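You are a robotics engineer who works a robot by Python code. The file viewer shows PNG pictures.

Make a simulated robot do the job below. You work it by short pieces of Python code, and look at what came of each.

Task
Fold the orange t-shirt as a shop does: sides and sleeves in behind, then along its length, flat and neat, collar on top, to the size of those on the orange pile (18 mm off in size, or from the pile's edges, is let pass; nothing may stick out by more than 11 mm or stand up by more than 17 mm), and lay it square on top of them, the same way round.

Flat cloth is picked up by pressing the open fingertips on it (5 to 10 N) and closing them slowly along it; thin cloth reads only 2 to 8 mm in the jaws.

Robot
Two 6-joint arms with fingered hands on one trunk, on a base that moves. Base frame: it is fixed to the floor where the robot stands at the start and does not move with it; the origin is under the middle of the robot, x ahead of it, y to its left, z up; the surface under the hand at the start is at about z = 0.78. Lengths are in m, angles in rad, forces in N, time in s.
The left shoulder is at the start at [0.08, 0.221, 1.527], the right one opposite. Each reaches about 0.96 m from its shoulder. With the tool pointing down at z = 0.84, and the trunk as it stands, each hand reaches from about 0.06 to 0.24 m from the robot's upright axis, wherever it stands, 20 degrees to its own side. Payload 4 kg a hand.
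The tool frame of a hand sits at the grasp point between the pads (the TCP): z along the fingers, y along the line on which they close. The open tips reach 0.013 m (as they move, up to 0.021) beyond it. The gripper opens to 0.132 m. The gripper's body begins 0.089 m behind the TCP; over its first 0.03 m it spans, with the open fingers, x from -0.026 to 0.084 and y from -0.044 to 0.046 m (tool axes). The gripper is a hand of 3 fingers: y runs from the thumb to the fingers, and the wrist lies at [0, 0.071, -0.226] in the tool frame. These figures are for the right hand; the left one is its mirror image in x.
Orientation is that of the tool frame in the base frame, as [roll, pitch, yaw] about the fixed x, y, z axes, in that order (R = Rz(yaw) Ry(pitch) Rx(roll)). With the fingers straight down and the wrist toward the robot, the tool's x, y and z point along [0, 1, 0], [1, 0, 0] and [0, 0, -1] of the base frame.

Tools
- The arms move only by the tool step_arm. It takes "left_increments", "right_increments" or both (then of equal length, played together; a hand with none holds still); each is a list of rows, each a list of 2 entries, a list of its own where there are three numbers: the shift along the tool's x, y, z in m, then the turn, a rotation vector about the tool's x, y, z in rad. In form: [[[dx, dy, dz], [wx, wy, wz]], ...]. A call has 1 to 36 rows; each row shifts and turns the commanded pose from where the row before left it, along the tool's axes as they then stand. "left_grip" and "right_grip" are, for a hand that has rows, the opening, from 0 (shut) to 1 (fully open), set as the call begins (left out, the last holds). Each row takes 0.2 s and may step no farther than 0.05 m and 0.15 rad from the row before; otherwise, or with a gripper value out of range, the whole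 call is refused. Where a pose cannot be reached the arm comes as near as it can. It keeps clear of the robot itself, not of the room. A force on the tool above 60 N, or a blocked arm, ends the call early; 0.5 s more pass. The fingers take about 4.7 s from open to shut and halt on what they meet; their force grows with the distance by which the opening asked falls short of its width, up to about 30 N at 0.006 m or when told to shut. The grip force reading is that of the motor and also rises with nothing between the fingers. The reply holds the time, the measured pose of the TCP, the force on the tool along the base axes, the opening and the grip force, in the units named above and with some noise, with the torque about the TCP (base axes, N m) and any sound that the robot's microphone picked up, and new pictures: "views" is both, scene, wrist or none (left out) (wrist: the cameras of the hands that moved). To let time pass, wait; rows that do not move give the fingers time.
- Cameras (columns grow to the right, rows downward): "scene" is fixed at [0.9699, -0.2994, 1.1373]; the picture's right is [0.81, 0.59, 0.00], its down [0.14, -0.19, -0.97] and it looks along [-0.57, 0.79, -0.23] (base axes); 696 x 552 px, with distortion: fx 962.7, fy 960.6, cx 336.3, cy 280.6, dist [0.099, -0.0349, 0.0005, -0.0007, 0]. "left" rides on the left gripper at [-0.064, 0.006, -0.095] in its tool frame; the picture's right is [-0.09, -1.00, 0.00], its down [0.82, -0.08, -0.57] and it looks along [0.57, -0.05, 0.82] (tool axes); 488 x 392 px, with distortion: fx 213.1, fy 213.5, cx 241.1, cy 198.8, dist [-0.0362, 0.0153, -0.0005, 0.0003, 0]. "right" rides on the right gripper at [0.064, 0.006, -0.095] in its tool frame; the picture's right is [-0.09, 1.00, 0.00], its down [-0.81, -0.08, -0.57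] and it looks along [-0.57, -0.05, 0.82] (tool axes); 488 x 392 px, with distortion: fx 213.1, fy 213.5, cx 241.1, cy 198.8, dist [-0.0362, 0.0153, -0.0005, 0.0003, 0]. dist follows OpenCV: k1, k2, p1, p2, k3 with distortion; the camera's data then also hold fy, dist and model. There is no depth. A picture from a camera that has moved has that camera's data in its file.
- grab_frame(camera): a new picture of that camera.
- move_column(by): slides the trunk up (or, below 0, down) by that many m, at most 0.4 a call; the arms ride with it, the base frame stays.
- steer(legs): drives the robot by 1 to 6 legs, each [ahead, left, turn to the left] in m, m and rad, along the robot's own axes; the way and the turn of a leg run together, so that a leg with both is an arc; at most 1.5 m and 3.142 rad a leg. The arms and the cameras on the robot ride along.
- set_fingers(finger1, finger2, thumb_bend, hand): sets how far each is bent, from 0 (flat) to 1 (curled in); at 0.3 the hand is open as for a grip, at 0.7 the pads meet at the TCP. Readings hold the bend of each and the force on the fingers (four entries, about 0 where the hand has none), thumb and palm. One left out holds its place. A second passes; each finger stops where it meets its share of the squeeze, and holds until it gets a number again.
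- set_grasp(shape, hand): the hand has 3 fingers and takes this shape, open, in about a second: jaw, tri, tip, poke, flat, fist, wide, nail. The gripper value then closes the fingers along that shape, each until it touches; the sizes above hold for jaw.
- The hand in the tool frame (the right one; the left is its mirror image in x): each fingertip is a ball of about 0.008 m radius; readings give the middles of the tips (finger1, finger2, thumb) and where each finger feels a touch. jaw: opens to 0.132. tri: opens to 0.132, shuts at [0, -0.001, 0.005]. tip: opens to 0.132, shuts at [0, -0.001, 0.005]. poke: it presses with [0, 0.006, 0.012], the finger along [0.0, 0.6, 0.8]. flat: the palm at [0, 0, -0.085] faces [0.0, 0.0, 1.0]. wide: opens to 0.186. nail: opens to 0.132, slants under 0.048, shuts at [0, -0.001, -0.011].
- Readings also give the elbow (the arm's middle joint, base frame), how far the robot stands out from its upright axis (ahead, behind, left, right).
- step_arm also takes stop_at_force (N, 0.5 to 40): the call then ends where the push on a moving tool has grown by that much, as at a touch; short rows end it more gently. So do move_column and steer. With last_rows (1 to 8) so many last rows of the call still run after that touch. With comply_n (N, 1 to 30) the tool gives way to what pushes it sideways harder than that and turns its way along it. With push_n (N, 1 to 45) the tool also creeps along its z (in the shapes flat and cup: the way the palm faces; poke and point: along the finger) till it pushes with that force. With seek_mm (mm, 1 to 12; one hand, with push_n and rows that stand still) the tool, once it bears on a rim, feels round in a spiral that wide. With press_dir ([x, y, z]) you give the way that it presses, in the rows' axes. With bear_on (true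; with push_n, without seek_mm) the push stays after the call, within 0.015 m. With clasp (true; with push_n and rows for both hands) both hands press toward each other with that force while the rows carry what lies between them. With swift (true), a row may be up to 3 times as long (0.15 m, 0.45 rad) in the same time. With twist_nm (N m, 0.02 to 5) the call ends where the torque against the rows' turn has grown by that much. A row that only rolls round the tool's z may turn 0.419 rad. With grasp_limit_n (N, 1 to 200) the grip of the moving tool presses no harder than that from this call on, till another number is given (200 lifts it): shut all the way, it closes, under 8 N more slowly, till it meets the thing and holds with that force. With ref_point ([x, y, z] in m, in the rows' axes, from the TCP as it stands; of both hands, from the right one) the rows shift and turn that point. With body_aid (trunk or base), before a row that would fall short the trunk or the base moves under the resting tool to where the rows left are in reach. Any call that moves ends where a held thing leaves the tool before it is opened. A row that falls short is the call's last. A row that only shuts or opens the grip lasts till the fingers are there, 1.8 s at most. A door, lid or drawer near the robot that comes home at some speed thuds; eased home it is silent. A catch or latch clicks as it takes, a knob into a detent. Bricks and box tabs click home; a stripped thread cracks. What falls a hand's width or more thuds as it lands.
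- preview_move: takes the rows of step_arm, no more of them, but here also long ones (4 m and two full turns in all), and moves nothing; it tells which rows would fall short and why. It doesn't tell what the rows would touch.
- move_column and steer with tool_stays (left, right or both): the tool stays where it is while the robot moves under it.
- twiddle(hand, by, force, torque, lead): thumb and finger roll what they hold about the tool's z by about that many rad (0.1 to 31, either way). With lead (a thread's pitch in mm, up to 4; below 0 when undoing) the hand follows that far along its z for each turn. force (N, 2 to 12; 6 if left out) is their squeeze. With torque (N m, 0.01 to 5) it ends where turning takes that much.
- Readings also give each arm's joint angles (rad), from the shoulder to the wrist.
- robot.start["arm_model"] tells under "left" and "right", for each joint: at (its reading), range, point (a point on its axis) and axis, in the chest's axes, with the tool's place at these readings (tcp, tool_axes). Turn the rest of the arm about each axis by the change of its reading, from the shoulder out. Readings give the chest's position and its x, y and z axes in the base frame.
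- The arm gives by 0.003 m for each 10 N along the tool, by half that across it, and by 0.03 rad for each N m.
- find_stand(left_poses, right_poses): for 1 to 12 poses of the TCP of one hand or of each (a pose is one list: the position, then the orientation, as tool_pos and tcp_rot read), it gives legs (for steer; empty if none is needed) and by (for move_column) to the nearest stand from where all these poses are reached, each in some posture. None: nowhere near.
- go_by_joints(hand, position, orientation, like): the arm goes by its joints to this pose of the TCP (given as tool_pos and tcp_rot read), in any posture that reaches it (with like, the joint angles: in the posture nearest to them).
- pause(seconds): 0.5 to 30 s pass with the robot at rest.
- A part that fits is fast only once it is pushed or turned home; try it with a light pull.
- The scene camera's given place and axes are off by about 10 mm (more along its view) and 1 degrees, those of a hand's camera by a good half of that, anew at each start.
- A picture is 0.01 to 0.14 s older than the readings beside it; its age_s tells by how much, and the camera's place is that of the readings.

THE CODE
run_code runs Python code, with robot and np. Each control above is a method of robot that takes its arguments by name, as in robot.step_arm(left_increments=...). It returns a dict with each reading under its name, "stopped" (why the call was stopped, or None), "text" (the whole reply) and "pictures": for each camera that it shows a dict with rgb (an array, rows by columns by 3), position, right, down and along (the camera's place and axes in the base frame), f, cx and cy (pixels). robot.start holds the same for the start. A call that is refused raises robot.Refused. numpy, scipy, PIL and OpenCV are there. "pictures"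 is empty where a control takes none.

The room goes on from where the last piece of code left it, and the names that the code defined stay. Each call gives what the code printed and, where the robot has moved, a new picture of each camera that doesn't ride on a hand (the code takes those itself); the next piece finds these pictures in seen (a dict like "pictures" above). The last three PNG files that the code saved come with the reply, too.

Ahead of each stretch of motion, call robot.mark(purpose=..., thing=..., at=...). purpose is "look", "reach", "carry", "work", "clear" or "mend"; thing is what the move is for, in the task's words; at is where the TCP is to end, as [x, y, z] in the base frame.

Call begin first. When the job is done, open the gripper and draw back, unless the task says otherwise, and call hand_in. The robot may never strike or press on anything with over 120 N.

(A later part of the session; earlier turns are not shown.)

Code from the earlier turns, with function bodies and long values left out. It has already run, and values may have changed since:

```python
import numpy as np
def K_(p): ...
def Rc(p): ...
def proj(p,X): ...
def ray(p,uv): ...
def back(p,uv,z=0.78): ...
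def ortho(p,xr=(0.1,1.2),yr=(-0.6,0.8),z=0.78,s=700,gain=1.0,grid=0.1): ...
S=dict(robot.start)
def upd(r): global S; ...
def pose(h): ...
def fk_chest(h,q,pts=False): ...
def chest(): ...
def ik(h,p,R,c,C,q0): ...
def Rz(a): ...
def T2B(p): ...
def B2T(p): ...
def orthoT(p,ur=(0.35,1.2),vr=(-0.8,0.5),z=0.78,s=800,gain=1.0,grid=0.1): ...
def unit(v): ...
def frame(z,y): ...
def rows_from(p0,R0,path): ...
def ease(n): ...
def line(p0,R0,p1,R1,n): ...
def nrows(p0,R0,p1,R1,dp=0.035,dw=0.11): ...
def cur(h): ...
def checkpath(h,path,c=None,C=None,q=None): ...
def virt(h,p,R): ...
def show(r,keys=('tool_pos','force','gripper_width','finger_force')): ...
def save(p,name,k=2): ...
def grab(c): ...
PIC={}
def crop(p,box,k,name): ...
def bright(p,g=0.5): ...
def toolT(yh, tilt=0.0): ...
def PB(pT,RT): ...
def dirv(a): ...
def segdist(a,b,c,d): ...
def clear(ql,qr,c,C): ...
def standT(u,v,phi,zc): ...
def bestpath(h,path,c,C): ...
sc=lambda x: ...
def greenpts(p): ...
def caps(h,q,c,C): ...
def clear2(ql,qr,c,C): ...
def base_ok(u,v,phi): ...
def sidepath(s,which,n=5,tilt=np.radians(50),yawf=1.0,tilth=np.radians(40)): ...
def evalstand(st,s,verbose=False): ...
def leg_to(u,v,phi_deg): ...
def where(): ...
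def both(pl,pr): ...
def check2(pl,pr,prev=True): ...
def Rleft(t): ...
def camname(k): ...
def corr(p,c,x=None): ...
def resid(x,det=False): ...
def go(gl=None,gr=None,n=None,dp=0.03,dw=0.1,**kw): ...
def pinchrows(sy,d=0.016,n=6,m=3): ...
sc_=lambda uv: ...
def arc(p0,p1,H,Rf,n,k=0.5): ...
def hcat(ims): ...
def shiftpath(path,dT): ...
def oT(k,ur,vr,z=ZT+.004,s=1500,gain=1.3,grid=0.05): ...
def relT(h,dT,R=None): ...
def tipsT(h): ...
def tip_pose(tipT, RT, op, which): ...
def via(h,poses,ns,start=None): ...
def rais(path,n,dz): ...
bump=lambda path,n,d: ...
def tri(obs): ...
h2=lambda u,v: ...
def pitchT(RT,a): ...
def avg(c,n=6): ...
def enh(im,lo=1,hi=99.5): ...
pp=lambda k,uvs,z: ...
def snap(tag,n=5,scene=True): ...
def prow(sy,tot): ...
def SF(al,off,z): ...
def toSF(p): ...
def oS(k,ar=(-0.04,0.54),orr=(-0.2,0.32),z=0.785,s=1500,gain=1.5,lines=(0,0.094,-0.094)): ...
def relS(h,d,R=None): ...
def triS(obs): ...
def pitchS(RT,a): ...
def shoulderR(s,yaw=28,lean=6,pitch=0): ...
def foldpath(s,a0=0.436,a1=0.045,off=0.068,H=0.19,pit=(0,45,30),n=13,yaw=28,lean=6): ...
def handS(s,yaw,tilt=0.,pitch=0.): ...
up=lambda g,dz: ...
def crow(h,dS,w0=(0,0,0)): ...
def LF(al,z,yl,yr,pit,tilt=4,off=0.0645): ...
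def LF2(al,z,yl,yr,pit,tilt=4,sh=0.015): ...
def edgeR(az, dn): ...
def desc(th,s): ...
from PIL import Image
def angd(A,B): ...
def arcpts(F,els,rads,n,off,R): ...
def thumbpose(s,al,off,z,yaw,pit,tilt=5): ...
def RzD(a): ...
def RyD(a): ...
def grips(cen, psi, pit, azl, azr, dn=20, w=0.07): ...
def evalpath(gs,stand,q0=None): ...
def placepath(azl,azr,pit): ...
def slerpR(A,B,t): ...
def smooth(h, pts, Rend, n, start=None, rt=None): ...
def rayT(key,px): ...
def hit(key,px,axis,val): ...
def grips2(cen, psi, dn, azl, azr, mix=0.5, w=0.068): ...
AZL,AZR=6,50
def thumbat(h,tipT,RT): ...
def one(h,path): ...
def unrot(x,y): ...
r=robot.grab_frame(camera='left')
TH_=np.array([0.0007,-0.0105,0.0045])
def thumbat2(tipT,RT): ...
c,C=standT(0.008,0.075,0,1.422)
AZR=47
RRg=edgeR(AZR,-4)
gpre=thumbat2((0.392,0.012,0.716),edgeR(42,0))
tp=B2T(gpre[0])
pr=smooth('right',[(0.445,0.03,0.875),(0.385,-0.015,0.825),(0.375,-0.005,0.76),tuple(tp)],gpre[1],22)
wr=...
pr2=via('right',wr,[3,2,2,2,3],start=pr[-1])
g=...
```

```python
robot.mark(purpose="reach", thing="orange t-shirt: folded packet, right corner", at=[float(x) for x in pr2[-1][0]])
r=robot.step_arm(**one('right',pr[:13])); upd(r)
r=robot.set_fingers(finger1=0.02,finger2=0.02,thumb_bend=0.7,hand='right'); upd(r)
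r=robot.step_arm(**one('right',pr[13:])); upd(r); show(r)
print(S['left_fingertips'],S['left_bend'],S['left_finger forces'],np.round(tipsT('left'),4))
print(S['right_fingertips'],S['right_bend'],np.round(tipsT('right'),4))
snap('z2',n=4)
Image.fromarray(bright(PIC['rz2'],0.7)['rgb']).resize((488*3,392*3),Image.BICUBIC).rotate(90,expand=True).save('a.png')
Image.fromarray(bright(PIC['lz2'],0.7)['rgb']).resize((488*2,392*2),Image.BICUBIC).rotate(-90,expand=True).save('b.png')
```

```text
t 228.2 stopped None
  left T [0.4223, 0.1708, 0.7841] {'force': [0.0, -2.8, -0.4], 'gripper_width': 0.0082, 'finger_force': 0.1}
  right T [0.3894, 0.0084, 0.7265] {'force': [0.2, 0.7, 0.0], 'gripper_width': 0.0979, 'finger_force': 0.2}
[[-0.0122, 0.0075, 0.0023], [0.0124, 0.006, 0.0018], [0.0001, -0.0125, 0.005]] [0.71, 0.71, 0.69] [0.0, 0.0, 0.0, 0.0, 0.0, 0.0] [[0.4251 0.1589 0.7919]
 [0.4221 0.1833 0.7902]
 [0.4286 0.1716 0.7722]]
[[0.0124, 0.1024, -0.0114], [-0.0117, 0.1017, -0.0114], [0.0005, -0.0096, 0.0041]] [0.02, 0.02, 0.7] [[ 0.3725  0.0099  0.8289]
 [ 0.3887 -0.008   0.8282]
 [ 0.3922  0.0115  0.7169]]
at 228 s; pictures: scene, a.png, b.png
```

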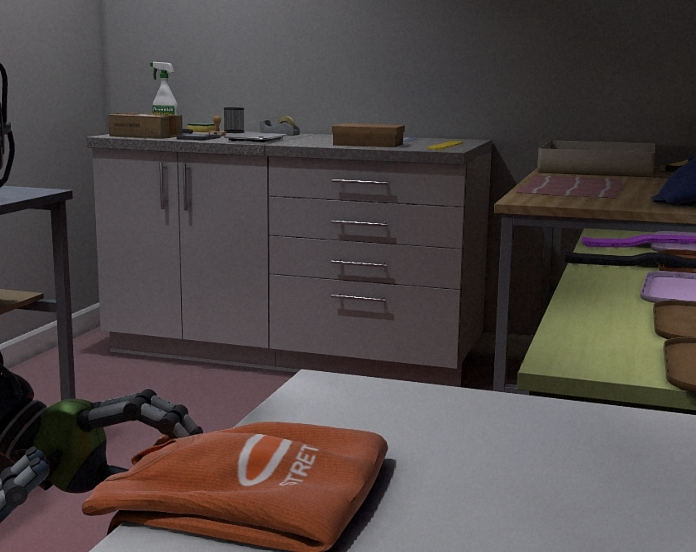

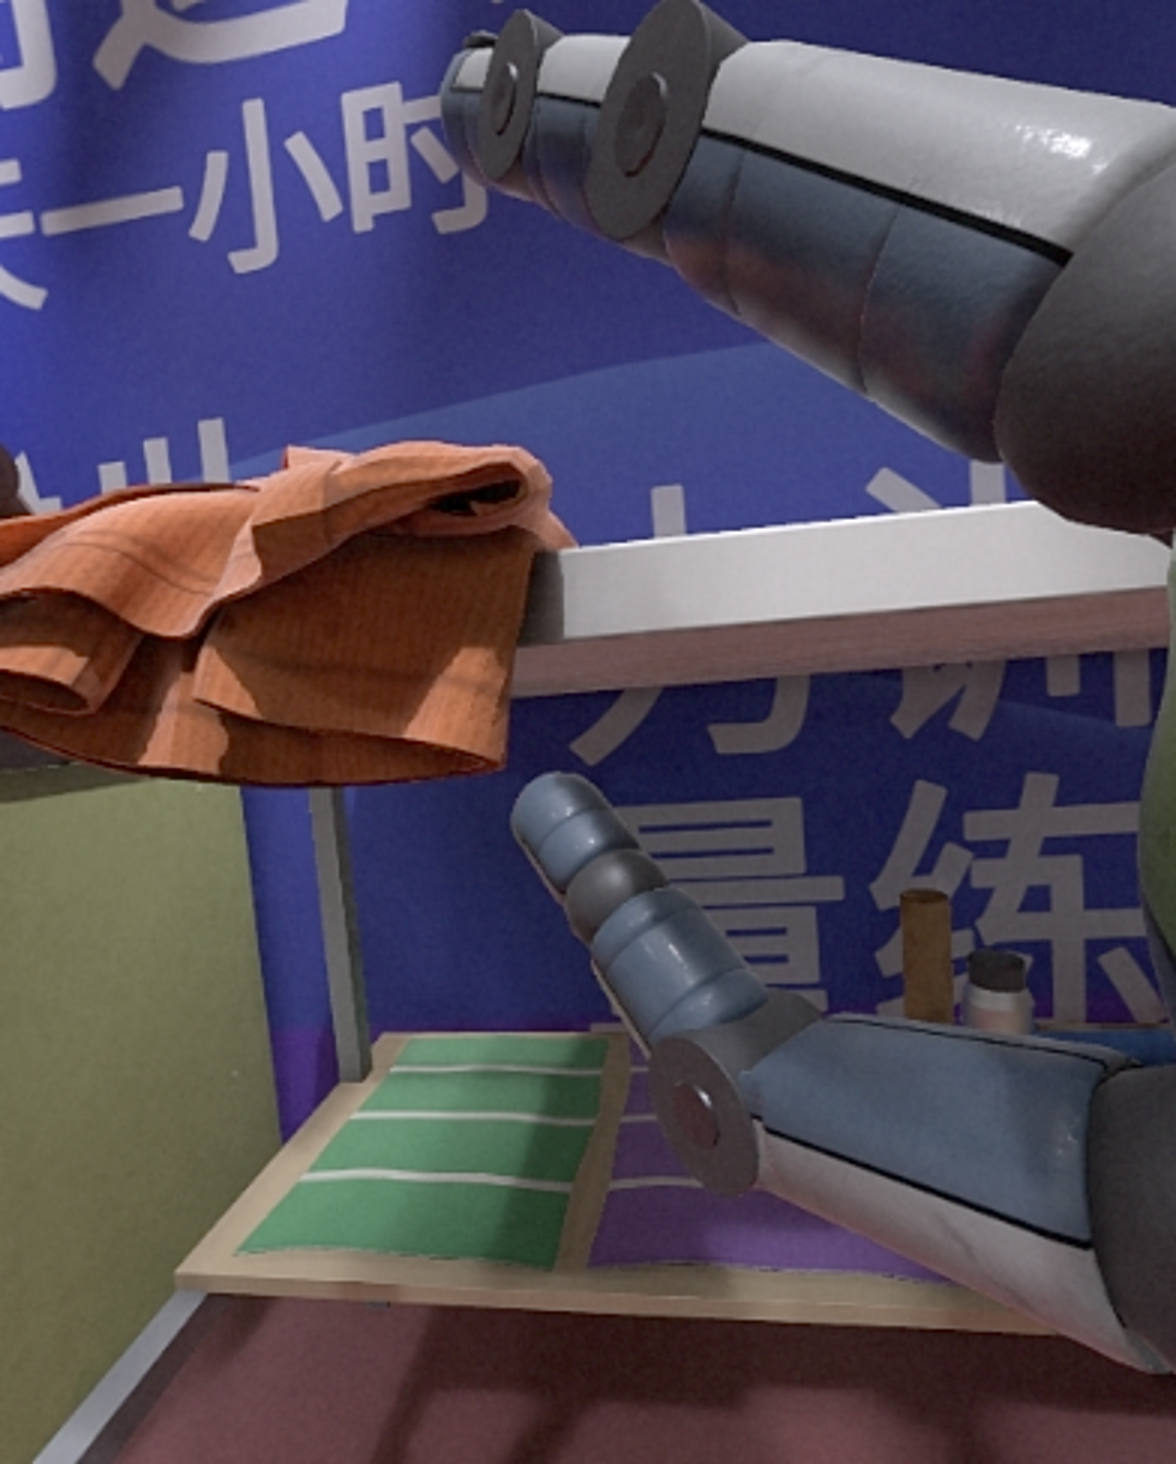

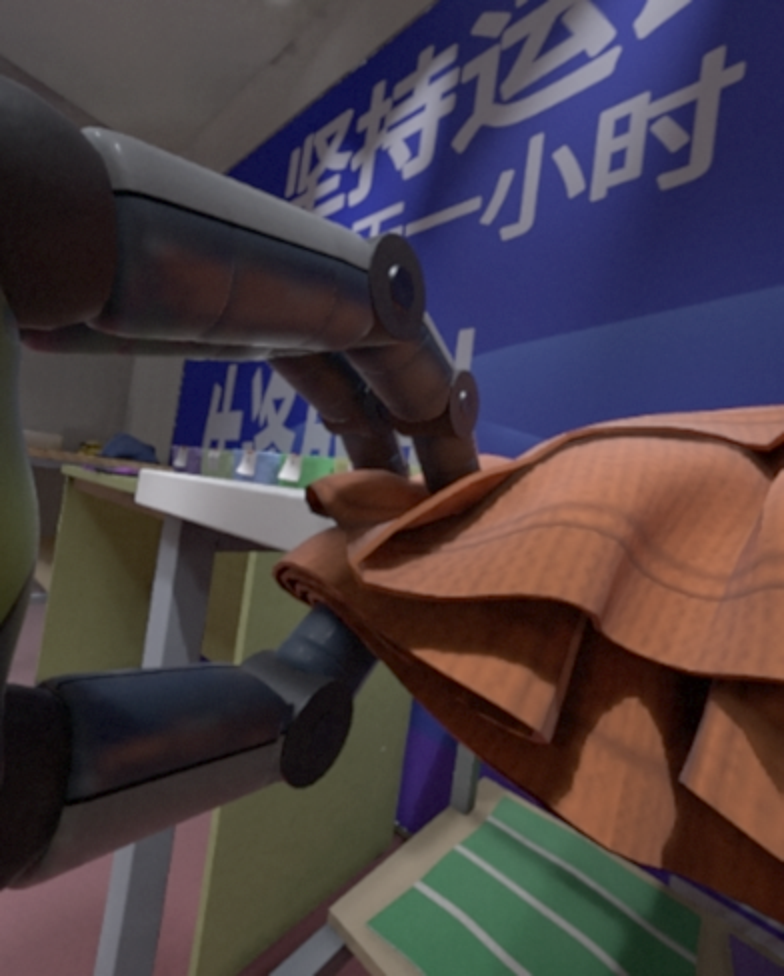

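```python
def unrotR(x,y): return (488-y/3, x/3)
for px in ((503,765),(440,775),(350,784),(535,550),(548,480)):
    print(px,[hit('rz2',unrotR(*px),0,u).tolist() for u in (0.40,0.41,0.42,0.43,0.44)])
print('flap corner',tri([('rz2',unrotR(193,698)),('lz2',(778/2,392-682/2))]))
print('table',[hit('rz2',unrotR(*px),0,0.44).tolist() for px in ((600,546),(600,636))])
print(hit('sz2',(120,521),2,0.782),hit('sz2',(109,533),1,0.02))
```

```text
(503, 765) [[0.4, 0.024, 0.728], [0.41, 0.027, 0.727], [0.42, 0.03, 0.726], [0.43, 0.033, 0.725], [0.44, 0.036, 0.725]]
(440, 775) [[0.4, 0.038, 0.727], [0.41, 0.042, 0.726], [0.42, 0.046, 0.725], [0.43, 0.05, 0.724], [0.44, 0.053, 0.723]]
(350, 784) [[0.4, 0.058, 0.726], [0.41, 0.063, 0.725], [0.42, 0.069, 0.724], [0.43, 0.074, 0.723], [0.44, 0.08, 0.722]]
(535, 550) [[0.4, 0.014, 0.77], [0.41, 0.016, 0.773], [0.42, 0.018, 0.775], [0.43, 0.02, 0.778], [0.44, 0.022, 0.78]]
(548, 480) [[0.4, 0.01, 0.784], [0.41, 0.012, 0.787], [0.42, 0.014, 0.791], [0.43, 0.015, 0.794], [0.44, 0.017, 0.798]]
flap corner (array([0.4118, 0.1029, 0.7474]), [0.0008, 0.0008])
table [[0.44, 0.005, 0.78], [0.44, 0.007, 0.757]]
[0.438 0.014 0.782] [0.424 0.02  0.767]
at 228 s; pictures: none, as the robot has not moved
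```

```python
wr=[thumbat2((0.412,0.030,0.710),edgeR(45,2)),thumbat2((0.436,0.046,0.712),edgeR(AZR,2)),thumbat2((0.446,0.048,0.725),edgeR(AZR,-2))]+[thumbat2(p,RRg) for p in ((0.443,0.046,0.738),(0.431,0.042,0.747),(0.428,0.040,0.759),(0.428,0.038,0.774))]
pr2=via('right',wr,[2,2,2,2,2,2,3])
r=robot.step_arm(**one('right',pr2)); upd(r); show(r)
print(np.round(tipsT('right'),4))
snap('z3',n=4)
Image.fromarray(bright(PIC['rz3'],0.7)['rgb']).resize((488*3,392*3),Image.BICUBIC).rotate(90,expand=True).save('a.png')
crop(bright(PIC['sz3'],0.7),(0,380,420,552),4,'b.png')
```

```text
t 231.6 stopped None
  left T [0.4222, 0.1709, 0.7841] {'force': [0.0, -3.0, -0.4], 'gripper_width': 0.0082, 'finger_force': 0.0}
  right T [0.4254, 0.0337, 0.7837] {'force': [0.6, 0.9, -0.2], 'gripper_width': 0.0982, 'finger_force': 0.1}
[[0.4038 0.0283 0.8851]
 [0.4214 0.0118 0.8843]
 [0.4282 0.0375 0.7744]]
at 234 s; pictures: scene, a.png, b.png
```

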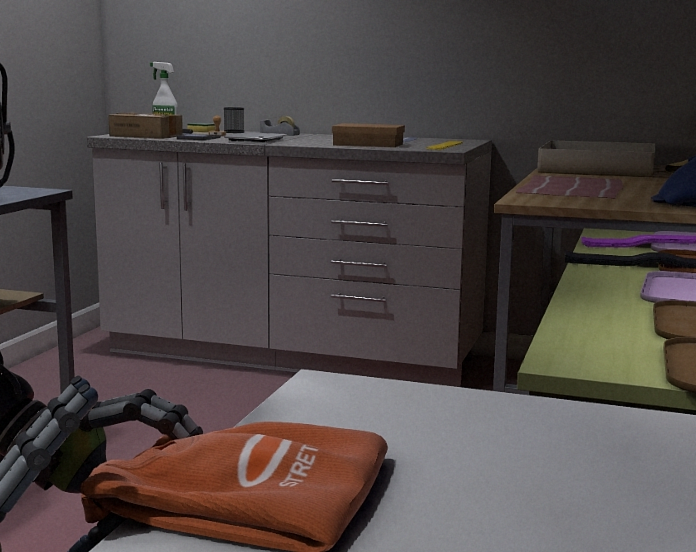

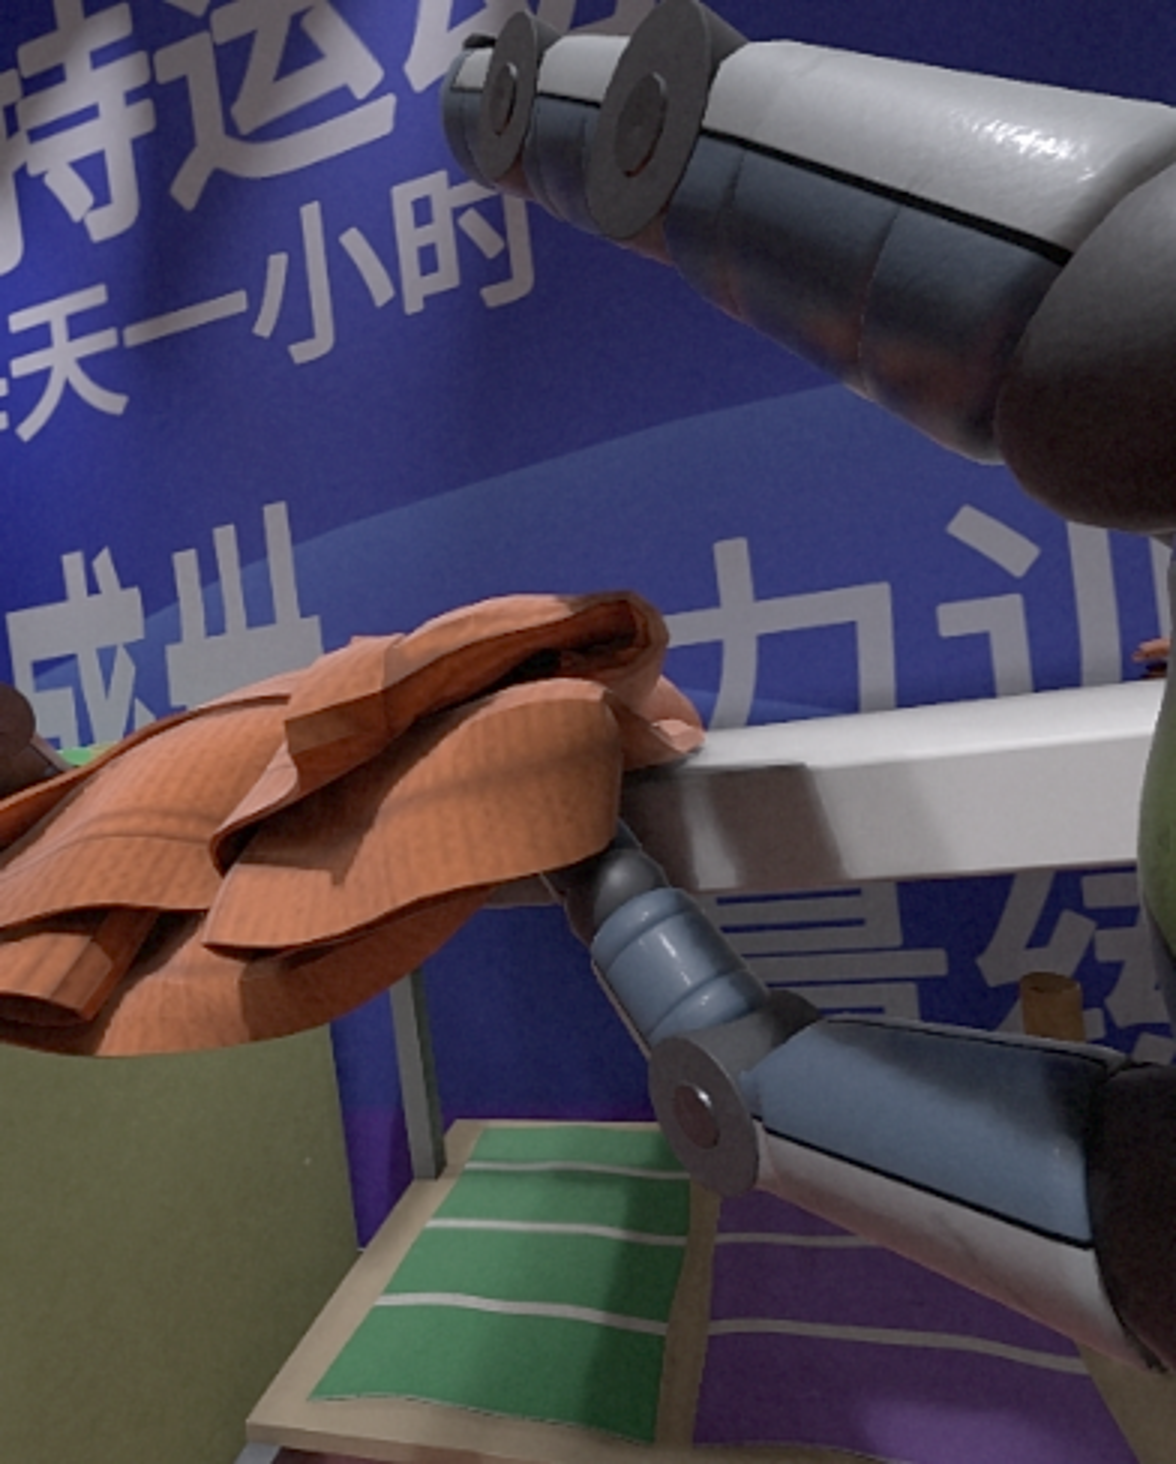

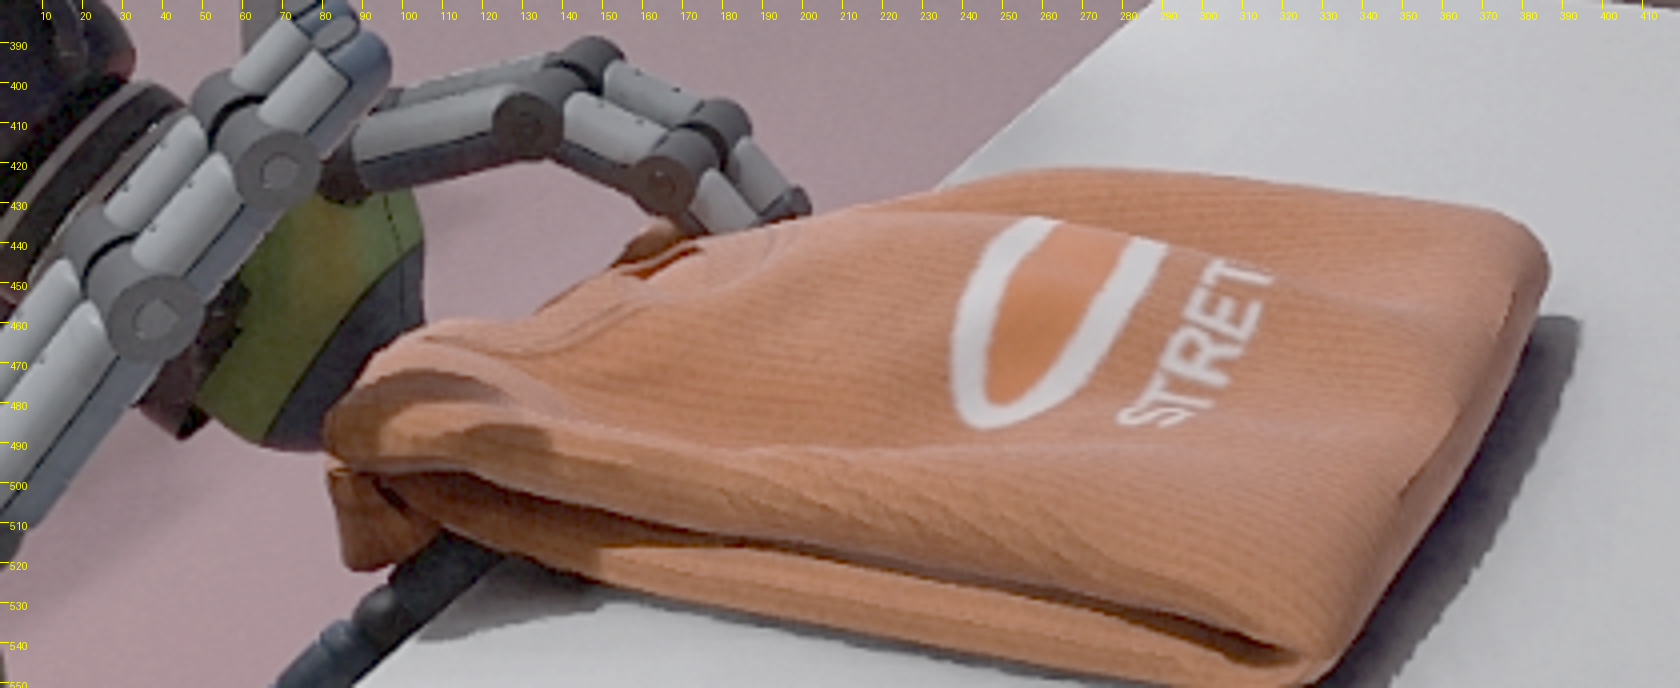

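```python
print('hem corner',tri([('rz3',unrotR(610,845)),('sz3',(88,521))]))
print('hem arch',tri([('rz3',unrotR(607,692)),('sz3',(90,497))]))
print('shoulder corner',tri([('rz3',unrotR(645,610)),('sz3',(82,485))]))
crop(bright(PIC['sz3'],0.6),(50,450,170,552),12,'a.png')
crop(bright(PIC['rz3'],0.6),(160,120,310,250),9,'b.png')
```

```text
hem corner (array([0.4032, 0.0232, 0.7731]), [0.0007, 0.0007])
hem arch (array([0.4068, 0.0214, 0.7955]), [0.001, 0.001])
shoulder corner (array([0.4044, 0.0143, 0.8074]), [0.0, 0.0])
at 234 s; pictures: a.png, b.png
```

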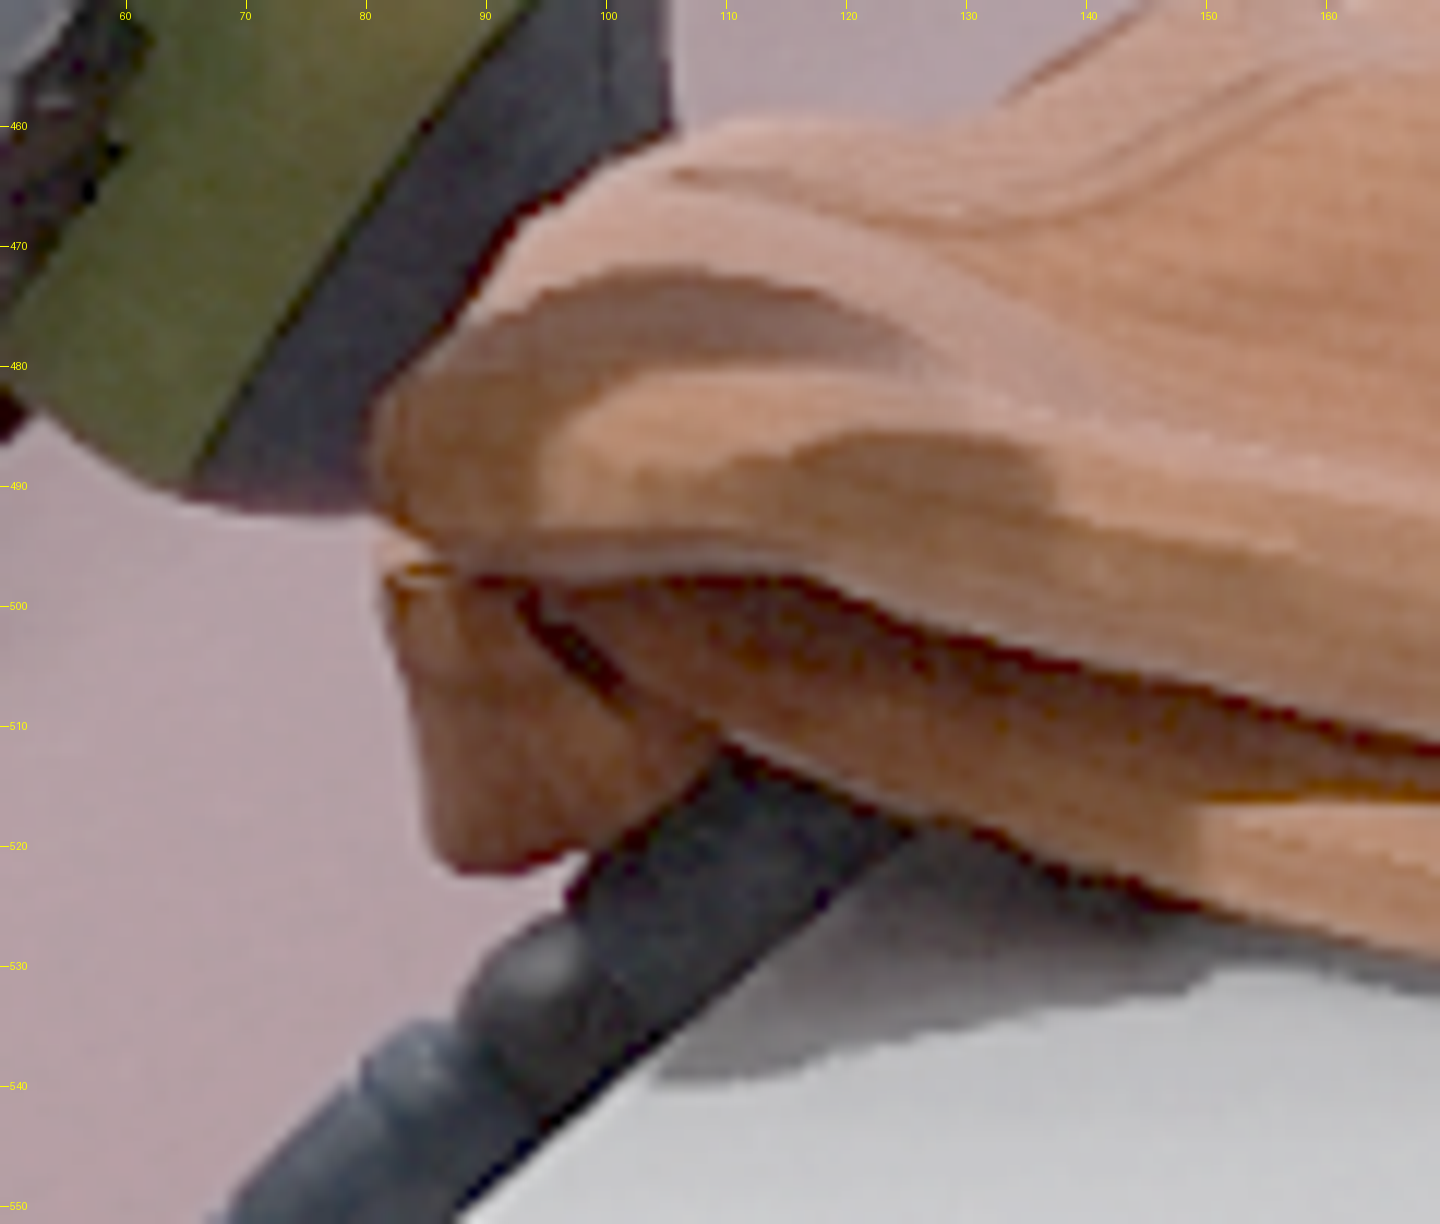

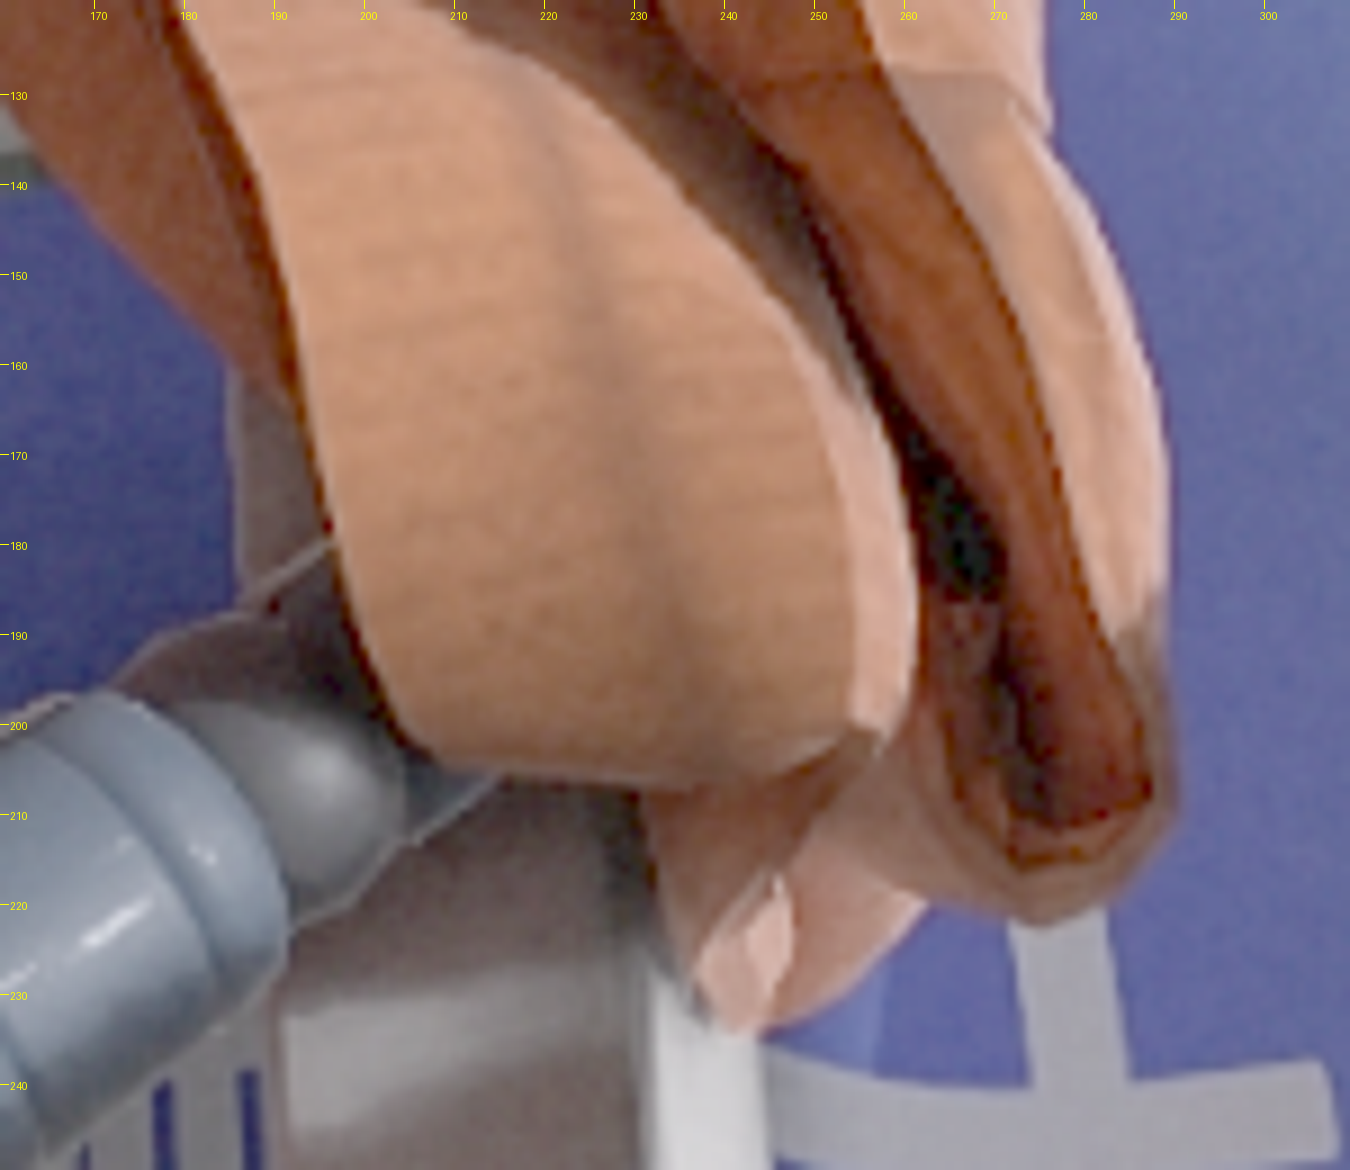

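```python
AZR=54
RRg=edgeR(AZR,-6)
wr=[thumbat2((0.419,0.022,0.764),edgeR(50,-5)),thumbat2((0.426,-0.006,0.762),RRg)]
pr2=via('right',wr,[3,3])
fin=via('right',[thumbat2((0.4305,0.0,0.763),RRg),thumbat2((0.4305,0.038,0.765),RRg),thumbat2((0.428,0.038,0.774),RRg)],[1,5,2],start=pr2[-1])
check2(line(*cur('left'),*cur('left'),len(pr2+fin)),pr2+fin)
robot.mark(purpose="mend", thing="orange t-shirt: free the hem's corner from the thumb", at=[float(x) for x in pr2[-1][0]])
r=robot.step_arm(**one('right',pr2)); upd(r); show(r)
snap('z4',n=4)
Image.fromarray(bright(PIC['rz4'],0.7)['rgb']).resize((488*3,392*3),Image.BICUBIC).rotate(90,expand=True).save('a.png')
crop(bright(PIC['sz4'],0.6),(50,450,170,552),10,'b.png')
```

```text
err 0.0 0.0 margin 0.84 0.83 clear [0.05 0.06 0.06 0.07 0.08 0.09 0.09 0.08 0.08 0.07 0.06 0.05 0.05 0.05]
end q [-0.95 -0.31  1.28 -1.26 -0.86  1.89] [ 0.04 -0.26  1.25  1.27 -0.8  -1.84]
every row is in reach
left fingertips at the last pose, as now bent (base frame): [[0.348, 0.294, 0.791], [0.337, 0.315, 0.79], [0.346, 0.306, 0.772]]
right fingertips at the last pose, as now bent (base frame): [[0.371, 0.157, 0.885], [0.394, 0.15, 0.885], [0.39, 0.18, 0.776]]
t 240.0 stopped None
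  left T [0.4224, 0.1708, 0.784] {'force': [-0.2, -2.9, -0.4], 'gripper_width': 0.0082, 'finger_force': 0.1}
  right T [0.423, -0.0107, 0.7725] {'force': [0.0, 0.3, 0.1], 'gripper_width': 0.098, 'finger_force': 0.0}
at 243 s; pictures: scene, a.png, b.png
```

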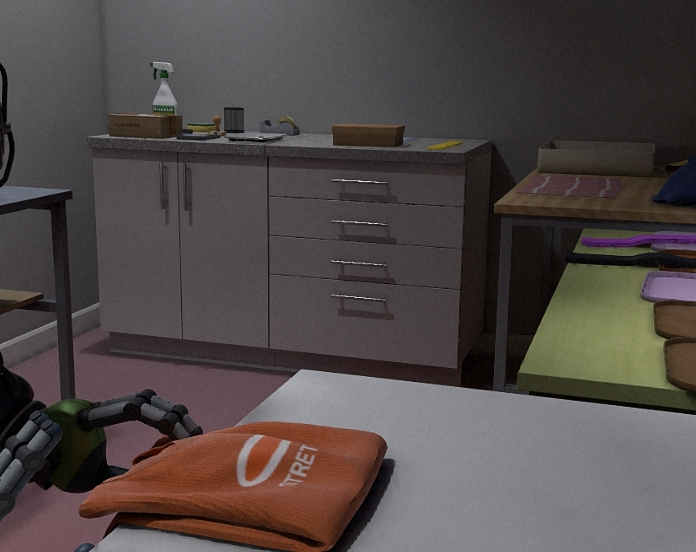

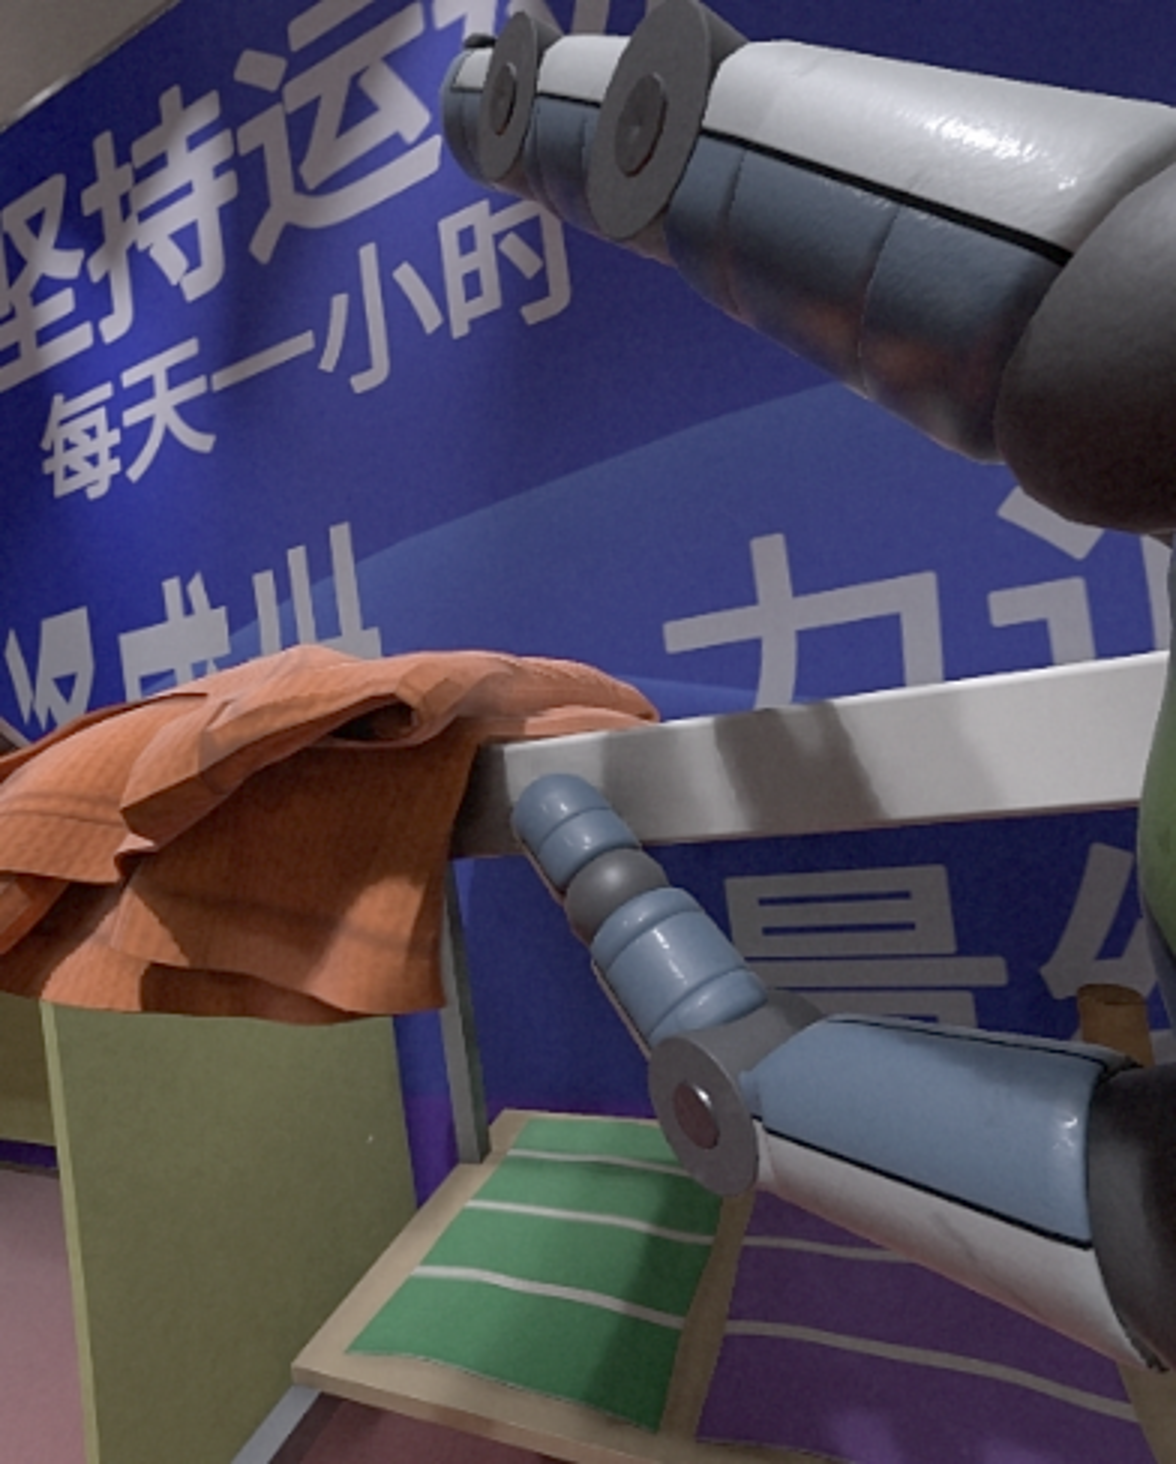

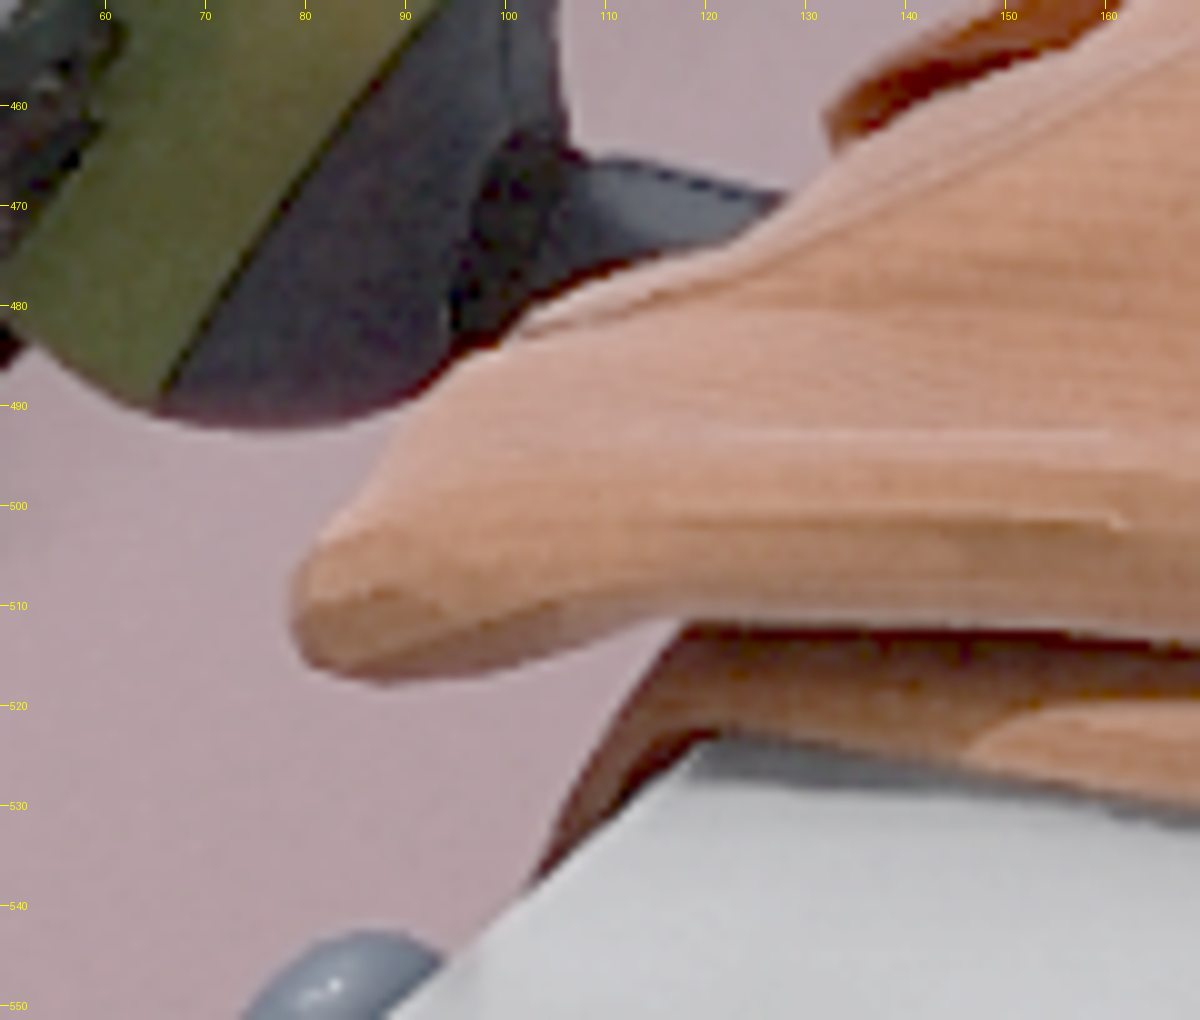

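```python
def curve_tri(k1,pts1,k2,pts2):
    # for each pixel in view 1 find best match on the polyline in view 2
    P=np.array(pts2,float); t=np.linspace(0,len(P)-1,60); Q=np.c_[np.interp(t,range(len(P)),P[:,0]),np.interp(t,range(len(P)),P[:,1])]
    for p in pts1:
        rs=[tri([(k1,p),(k2,tuple(q))]) for q in Q]
        b=min(rs,key=lambda r:sum(r[1])); print(p,b)
edge=[unrotR(*p) for p in ((480,742),(465,790),(452,840),(443,900),(440,950),(443,1005))]
curve_tri('sz4',[(116,521),(111,527),(106,533),(109,531)],'rz4',edge)
for e in edge: print([hit('rz4',e,0,u).tolist() for u in (0.415,0.42,0.425,0.43)])
```

```text
(116, 521) (array([0.434 , 0.0139, 0.7814]), [0.0, 0.0])
(111, 527) (array([0.4292, 0.0141, 0.7756]), [0.0001, 0.0001])
(106, 533) (array([0.4244, 0.0144, 0.7694]), [0.0001, 0.0001])
(109, 531) (array([0.427 , 0.0147, 0.7715]), [0.0001, 0.0001])
[[0.415, 0.003, 0.78], [0.42, 0.006, 0.781], [0.425, 0.009, 0.781], [0.43, 0.012, 0.781]]
[[0.415, 0.007, 0.772], [0.42, 0.01, 0.772], [0.425, 0.014, 0.772], [0.43, 0.017, 0.772]]
[[0.415, 0.011, 0.763], [0.42, 0.015, 0.763], [0.425, 0.018, 0.762], [0.43, 0.021, 0.762]]
[[0.415, 0.015, 0.752], [0.42, 0.019, 0.751], [0.425, 0.022, 0.75], [0.43, 0.025, 0.749]]
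[[0.415, 0.017, 0.743], [0.42, 0.021, 0.741], [0.425, 0.024, 0.74], [0.43, 0.028, 0.738]]
[[0.415, 0.018, 0.733], [0.42, 0.022, 0.73], [0.425, 0.025, 0.728], [0.43, 0.029, 0.726]]
at 243 s; pictures: none, as the robot has not moved
```

```python
wr=[thumbat2(p,RRg) for p in ((0.431,0.003,0.752),(0.4315,0.022,0.753),(0.4305,0.028,0.762),(0.4295,0.034,0.770),(0.428,0.036,0.774))]
pr2=via('right',wr,[2,3,2,2,2])
robot.mark(purpose="reach", thing="orange t-shirt: folded packet, right corner", at=[float(x) for x in pr2[-1][0]])
r=robot.step_arm(**one('right',pr2)); upd(r); show(r)
snap('z5',n=4)
Image.fromarray(bright(PIC['rz5'],0.7)['rgb']).resize((488*3,392*3),Image.BICUBIC).rotate(90,expand=True).save('a.png')
crop(bright(PIC['sz5'],0.6),(50,450,170,552),10,'b.png')
```

```text
t 245.6 stopped None
  left T [0.4225, 0.1708, 0.7839] {'force': [0.0, -2.6, -0.7], 'gripper_width': 0.0082, 'finger_force': 0.0}
  right T [0.4249, 0.031, 0.7842] {'force': [0.3, 0.2, -0.7], 'gripper_width': 0.0957, 'finger_force': 0.0}
at 246 s; pictures: scene, a.png, b.png
```

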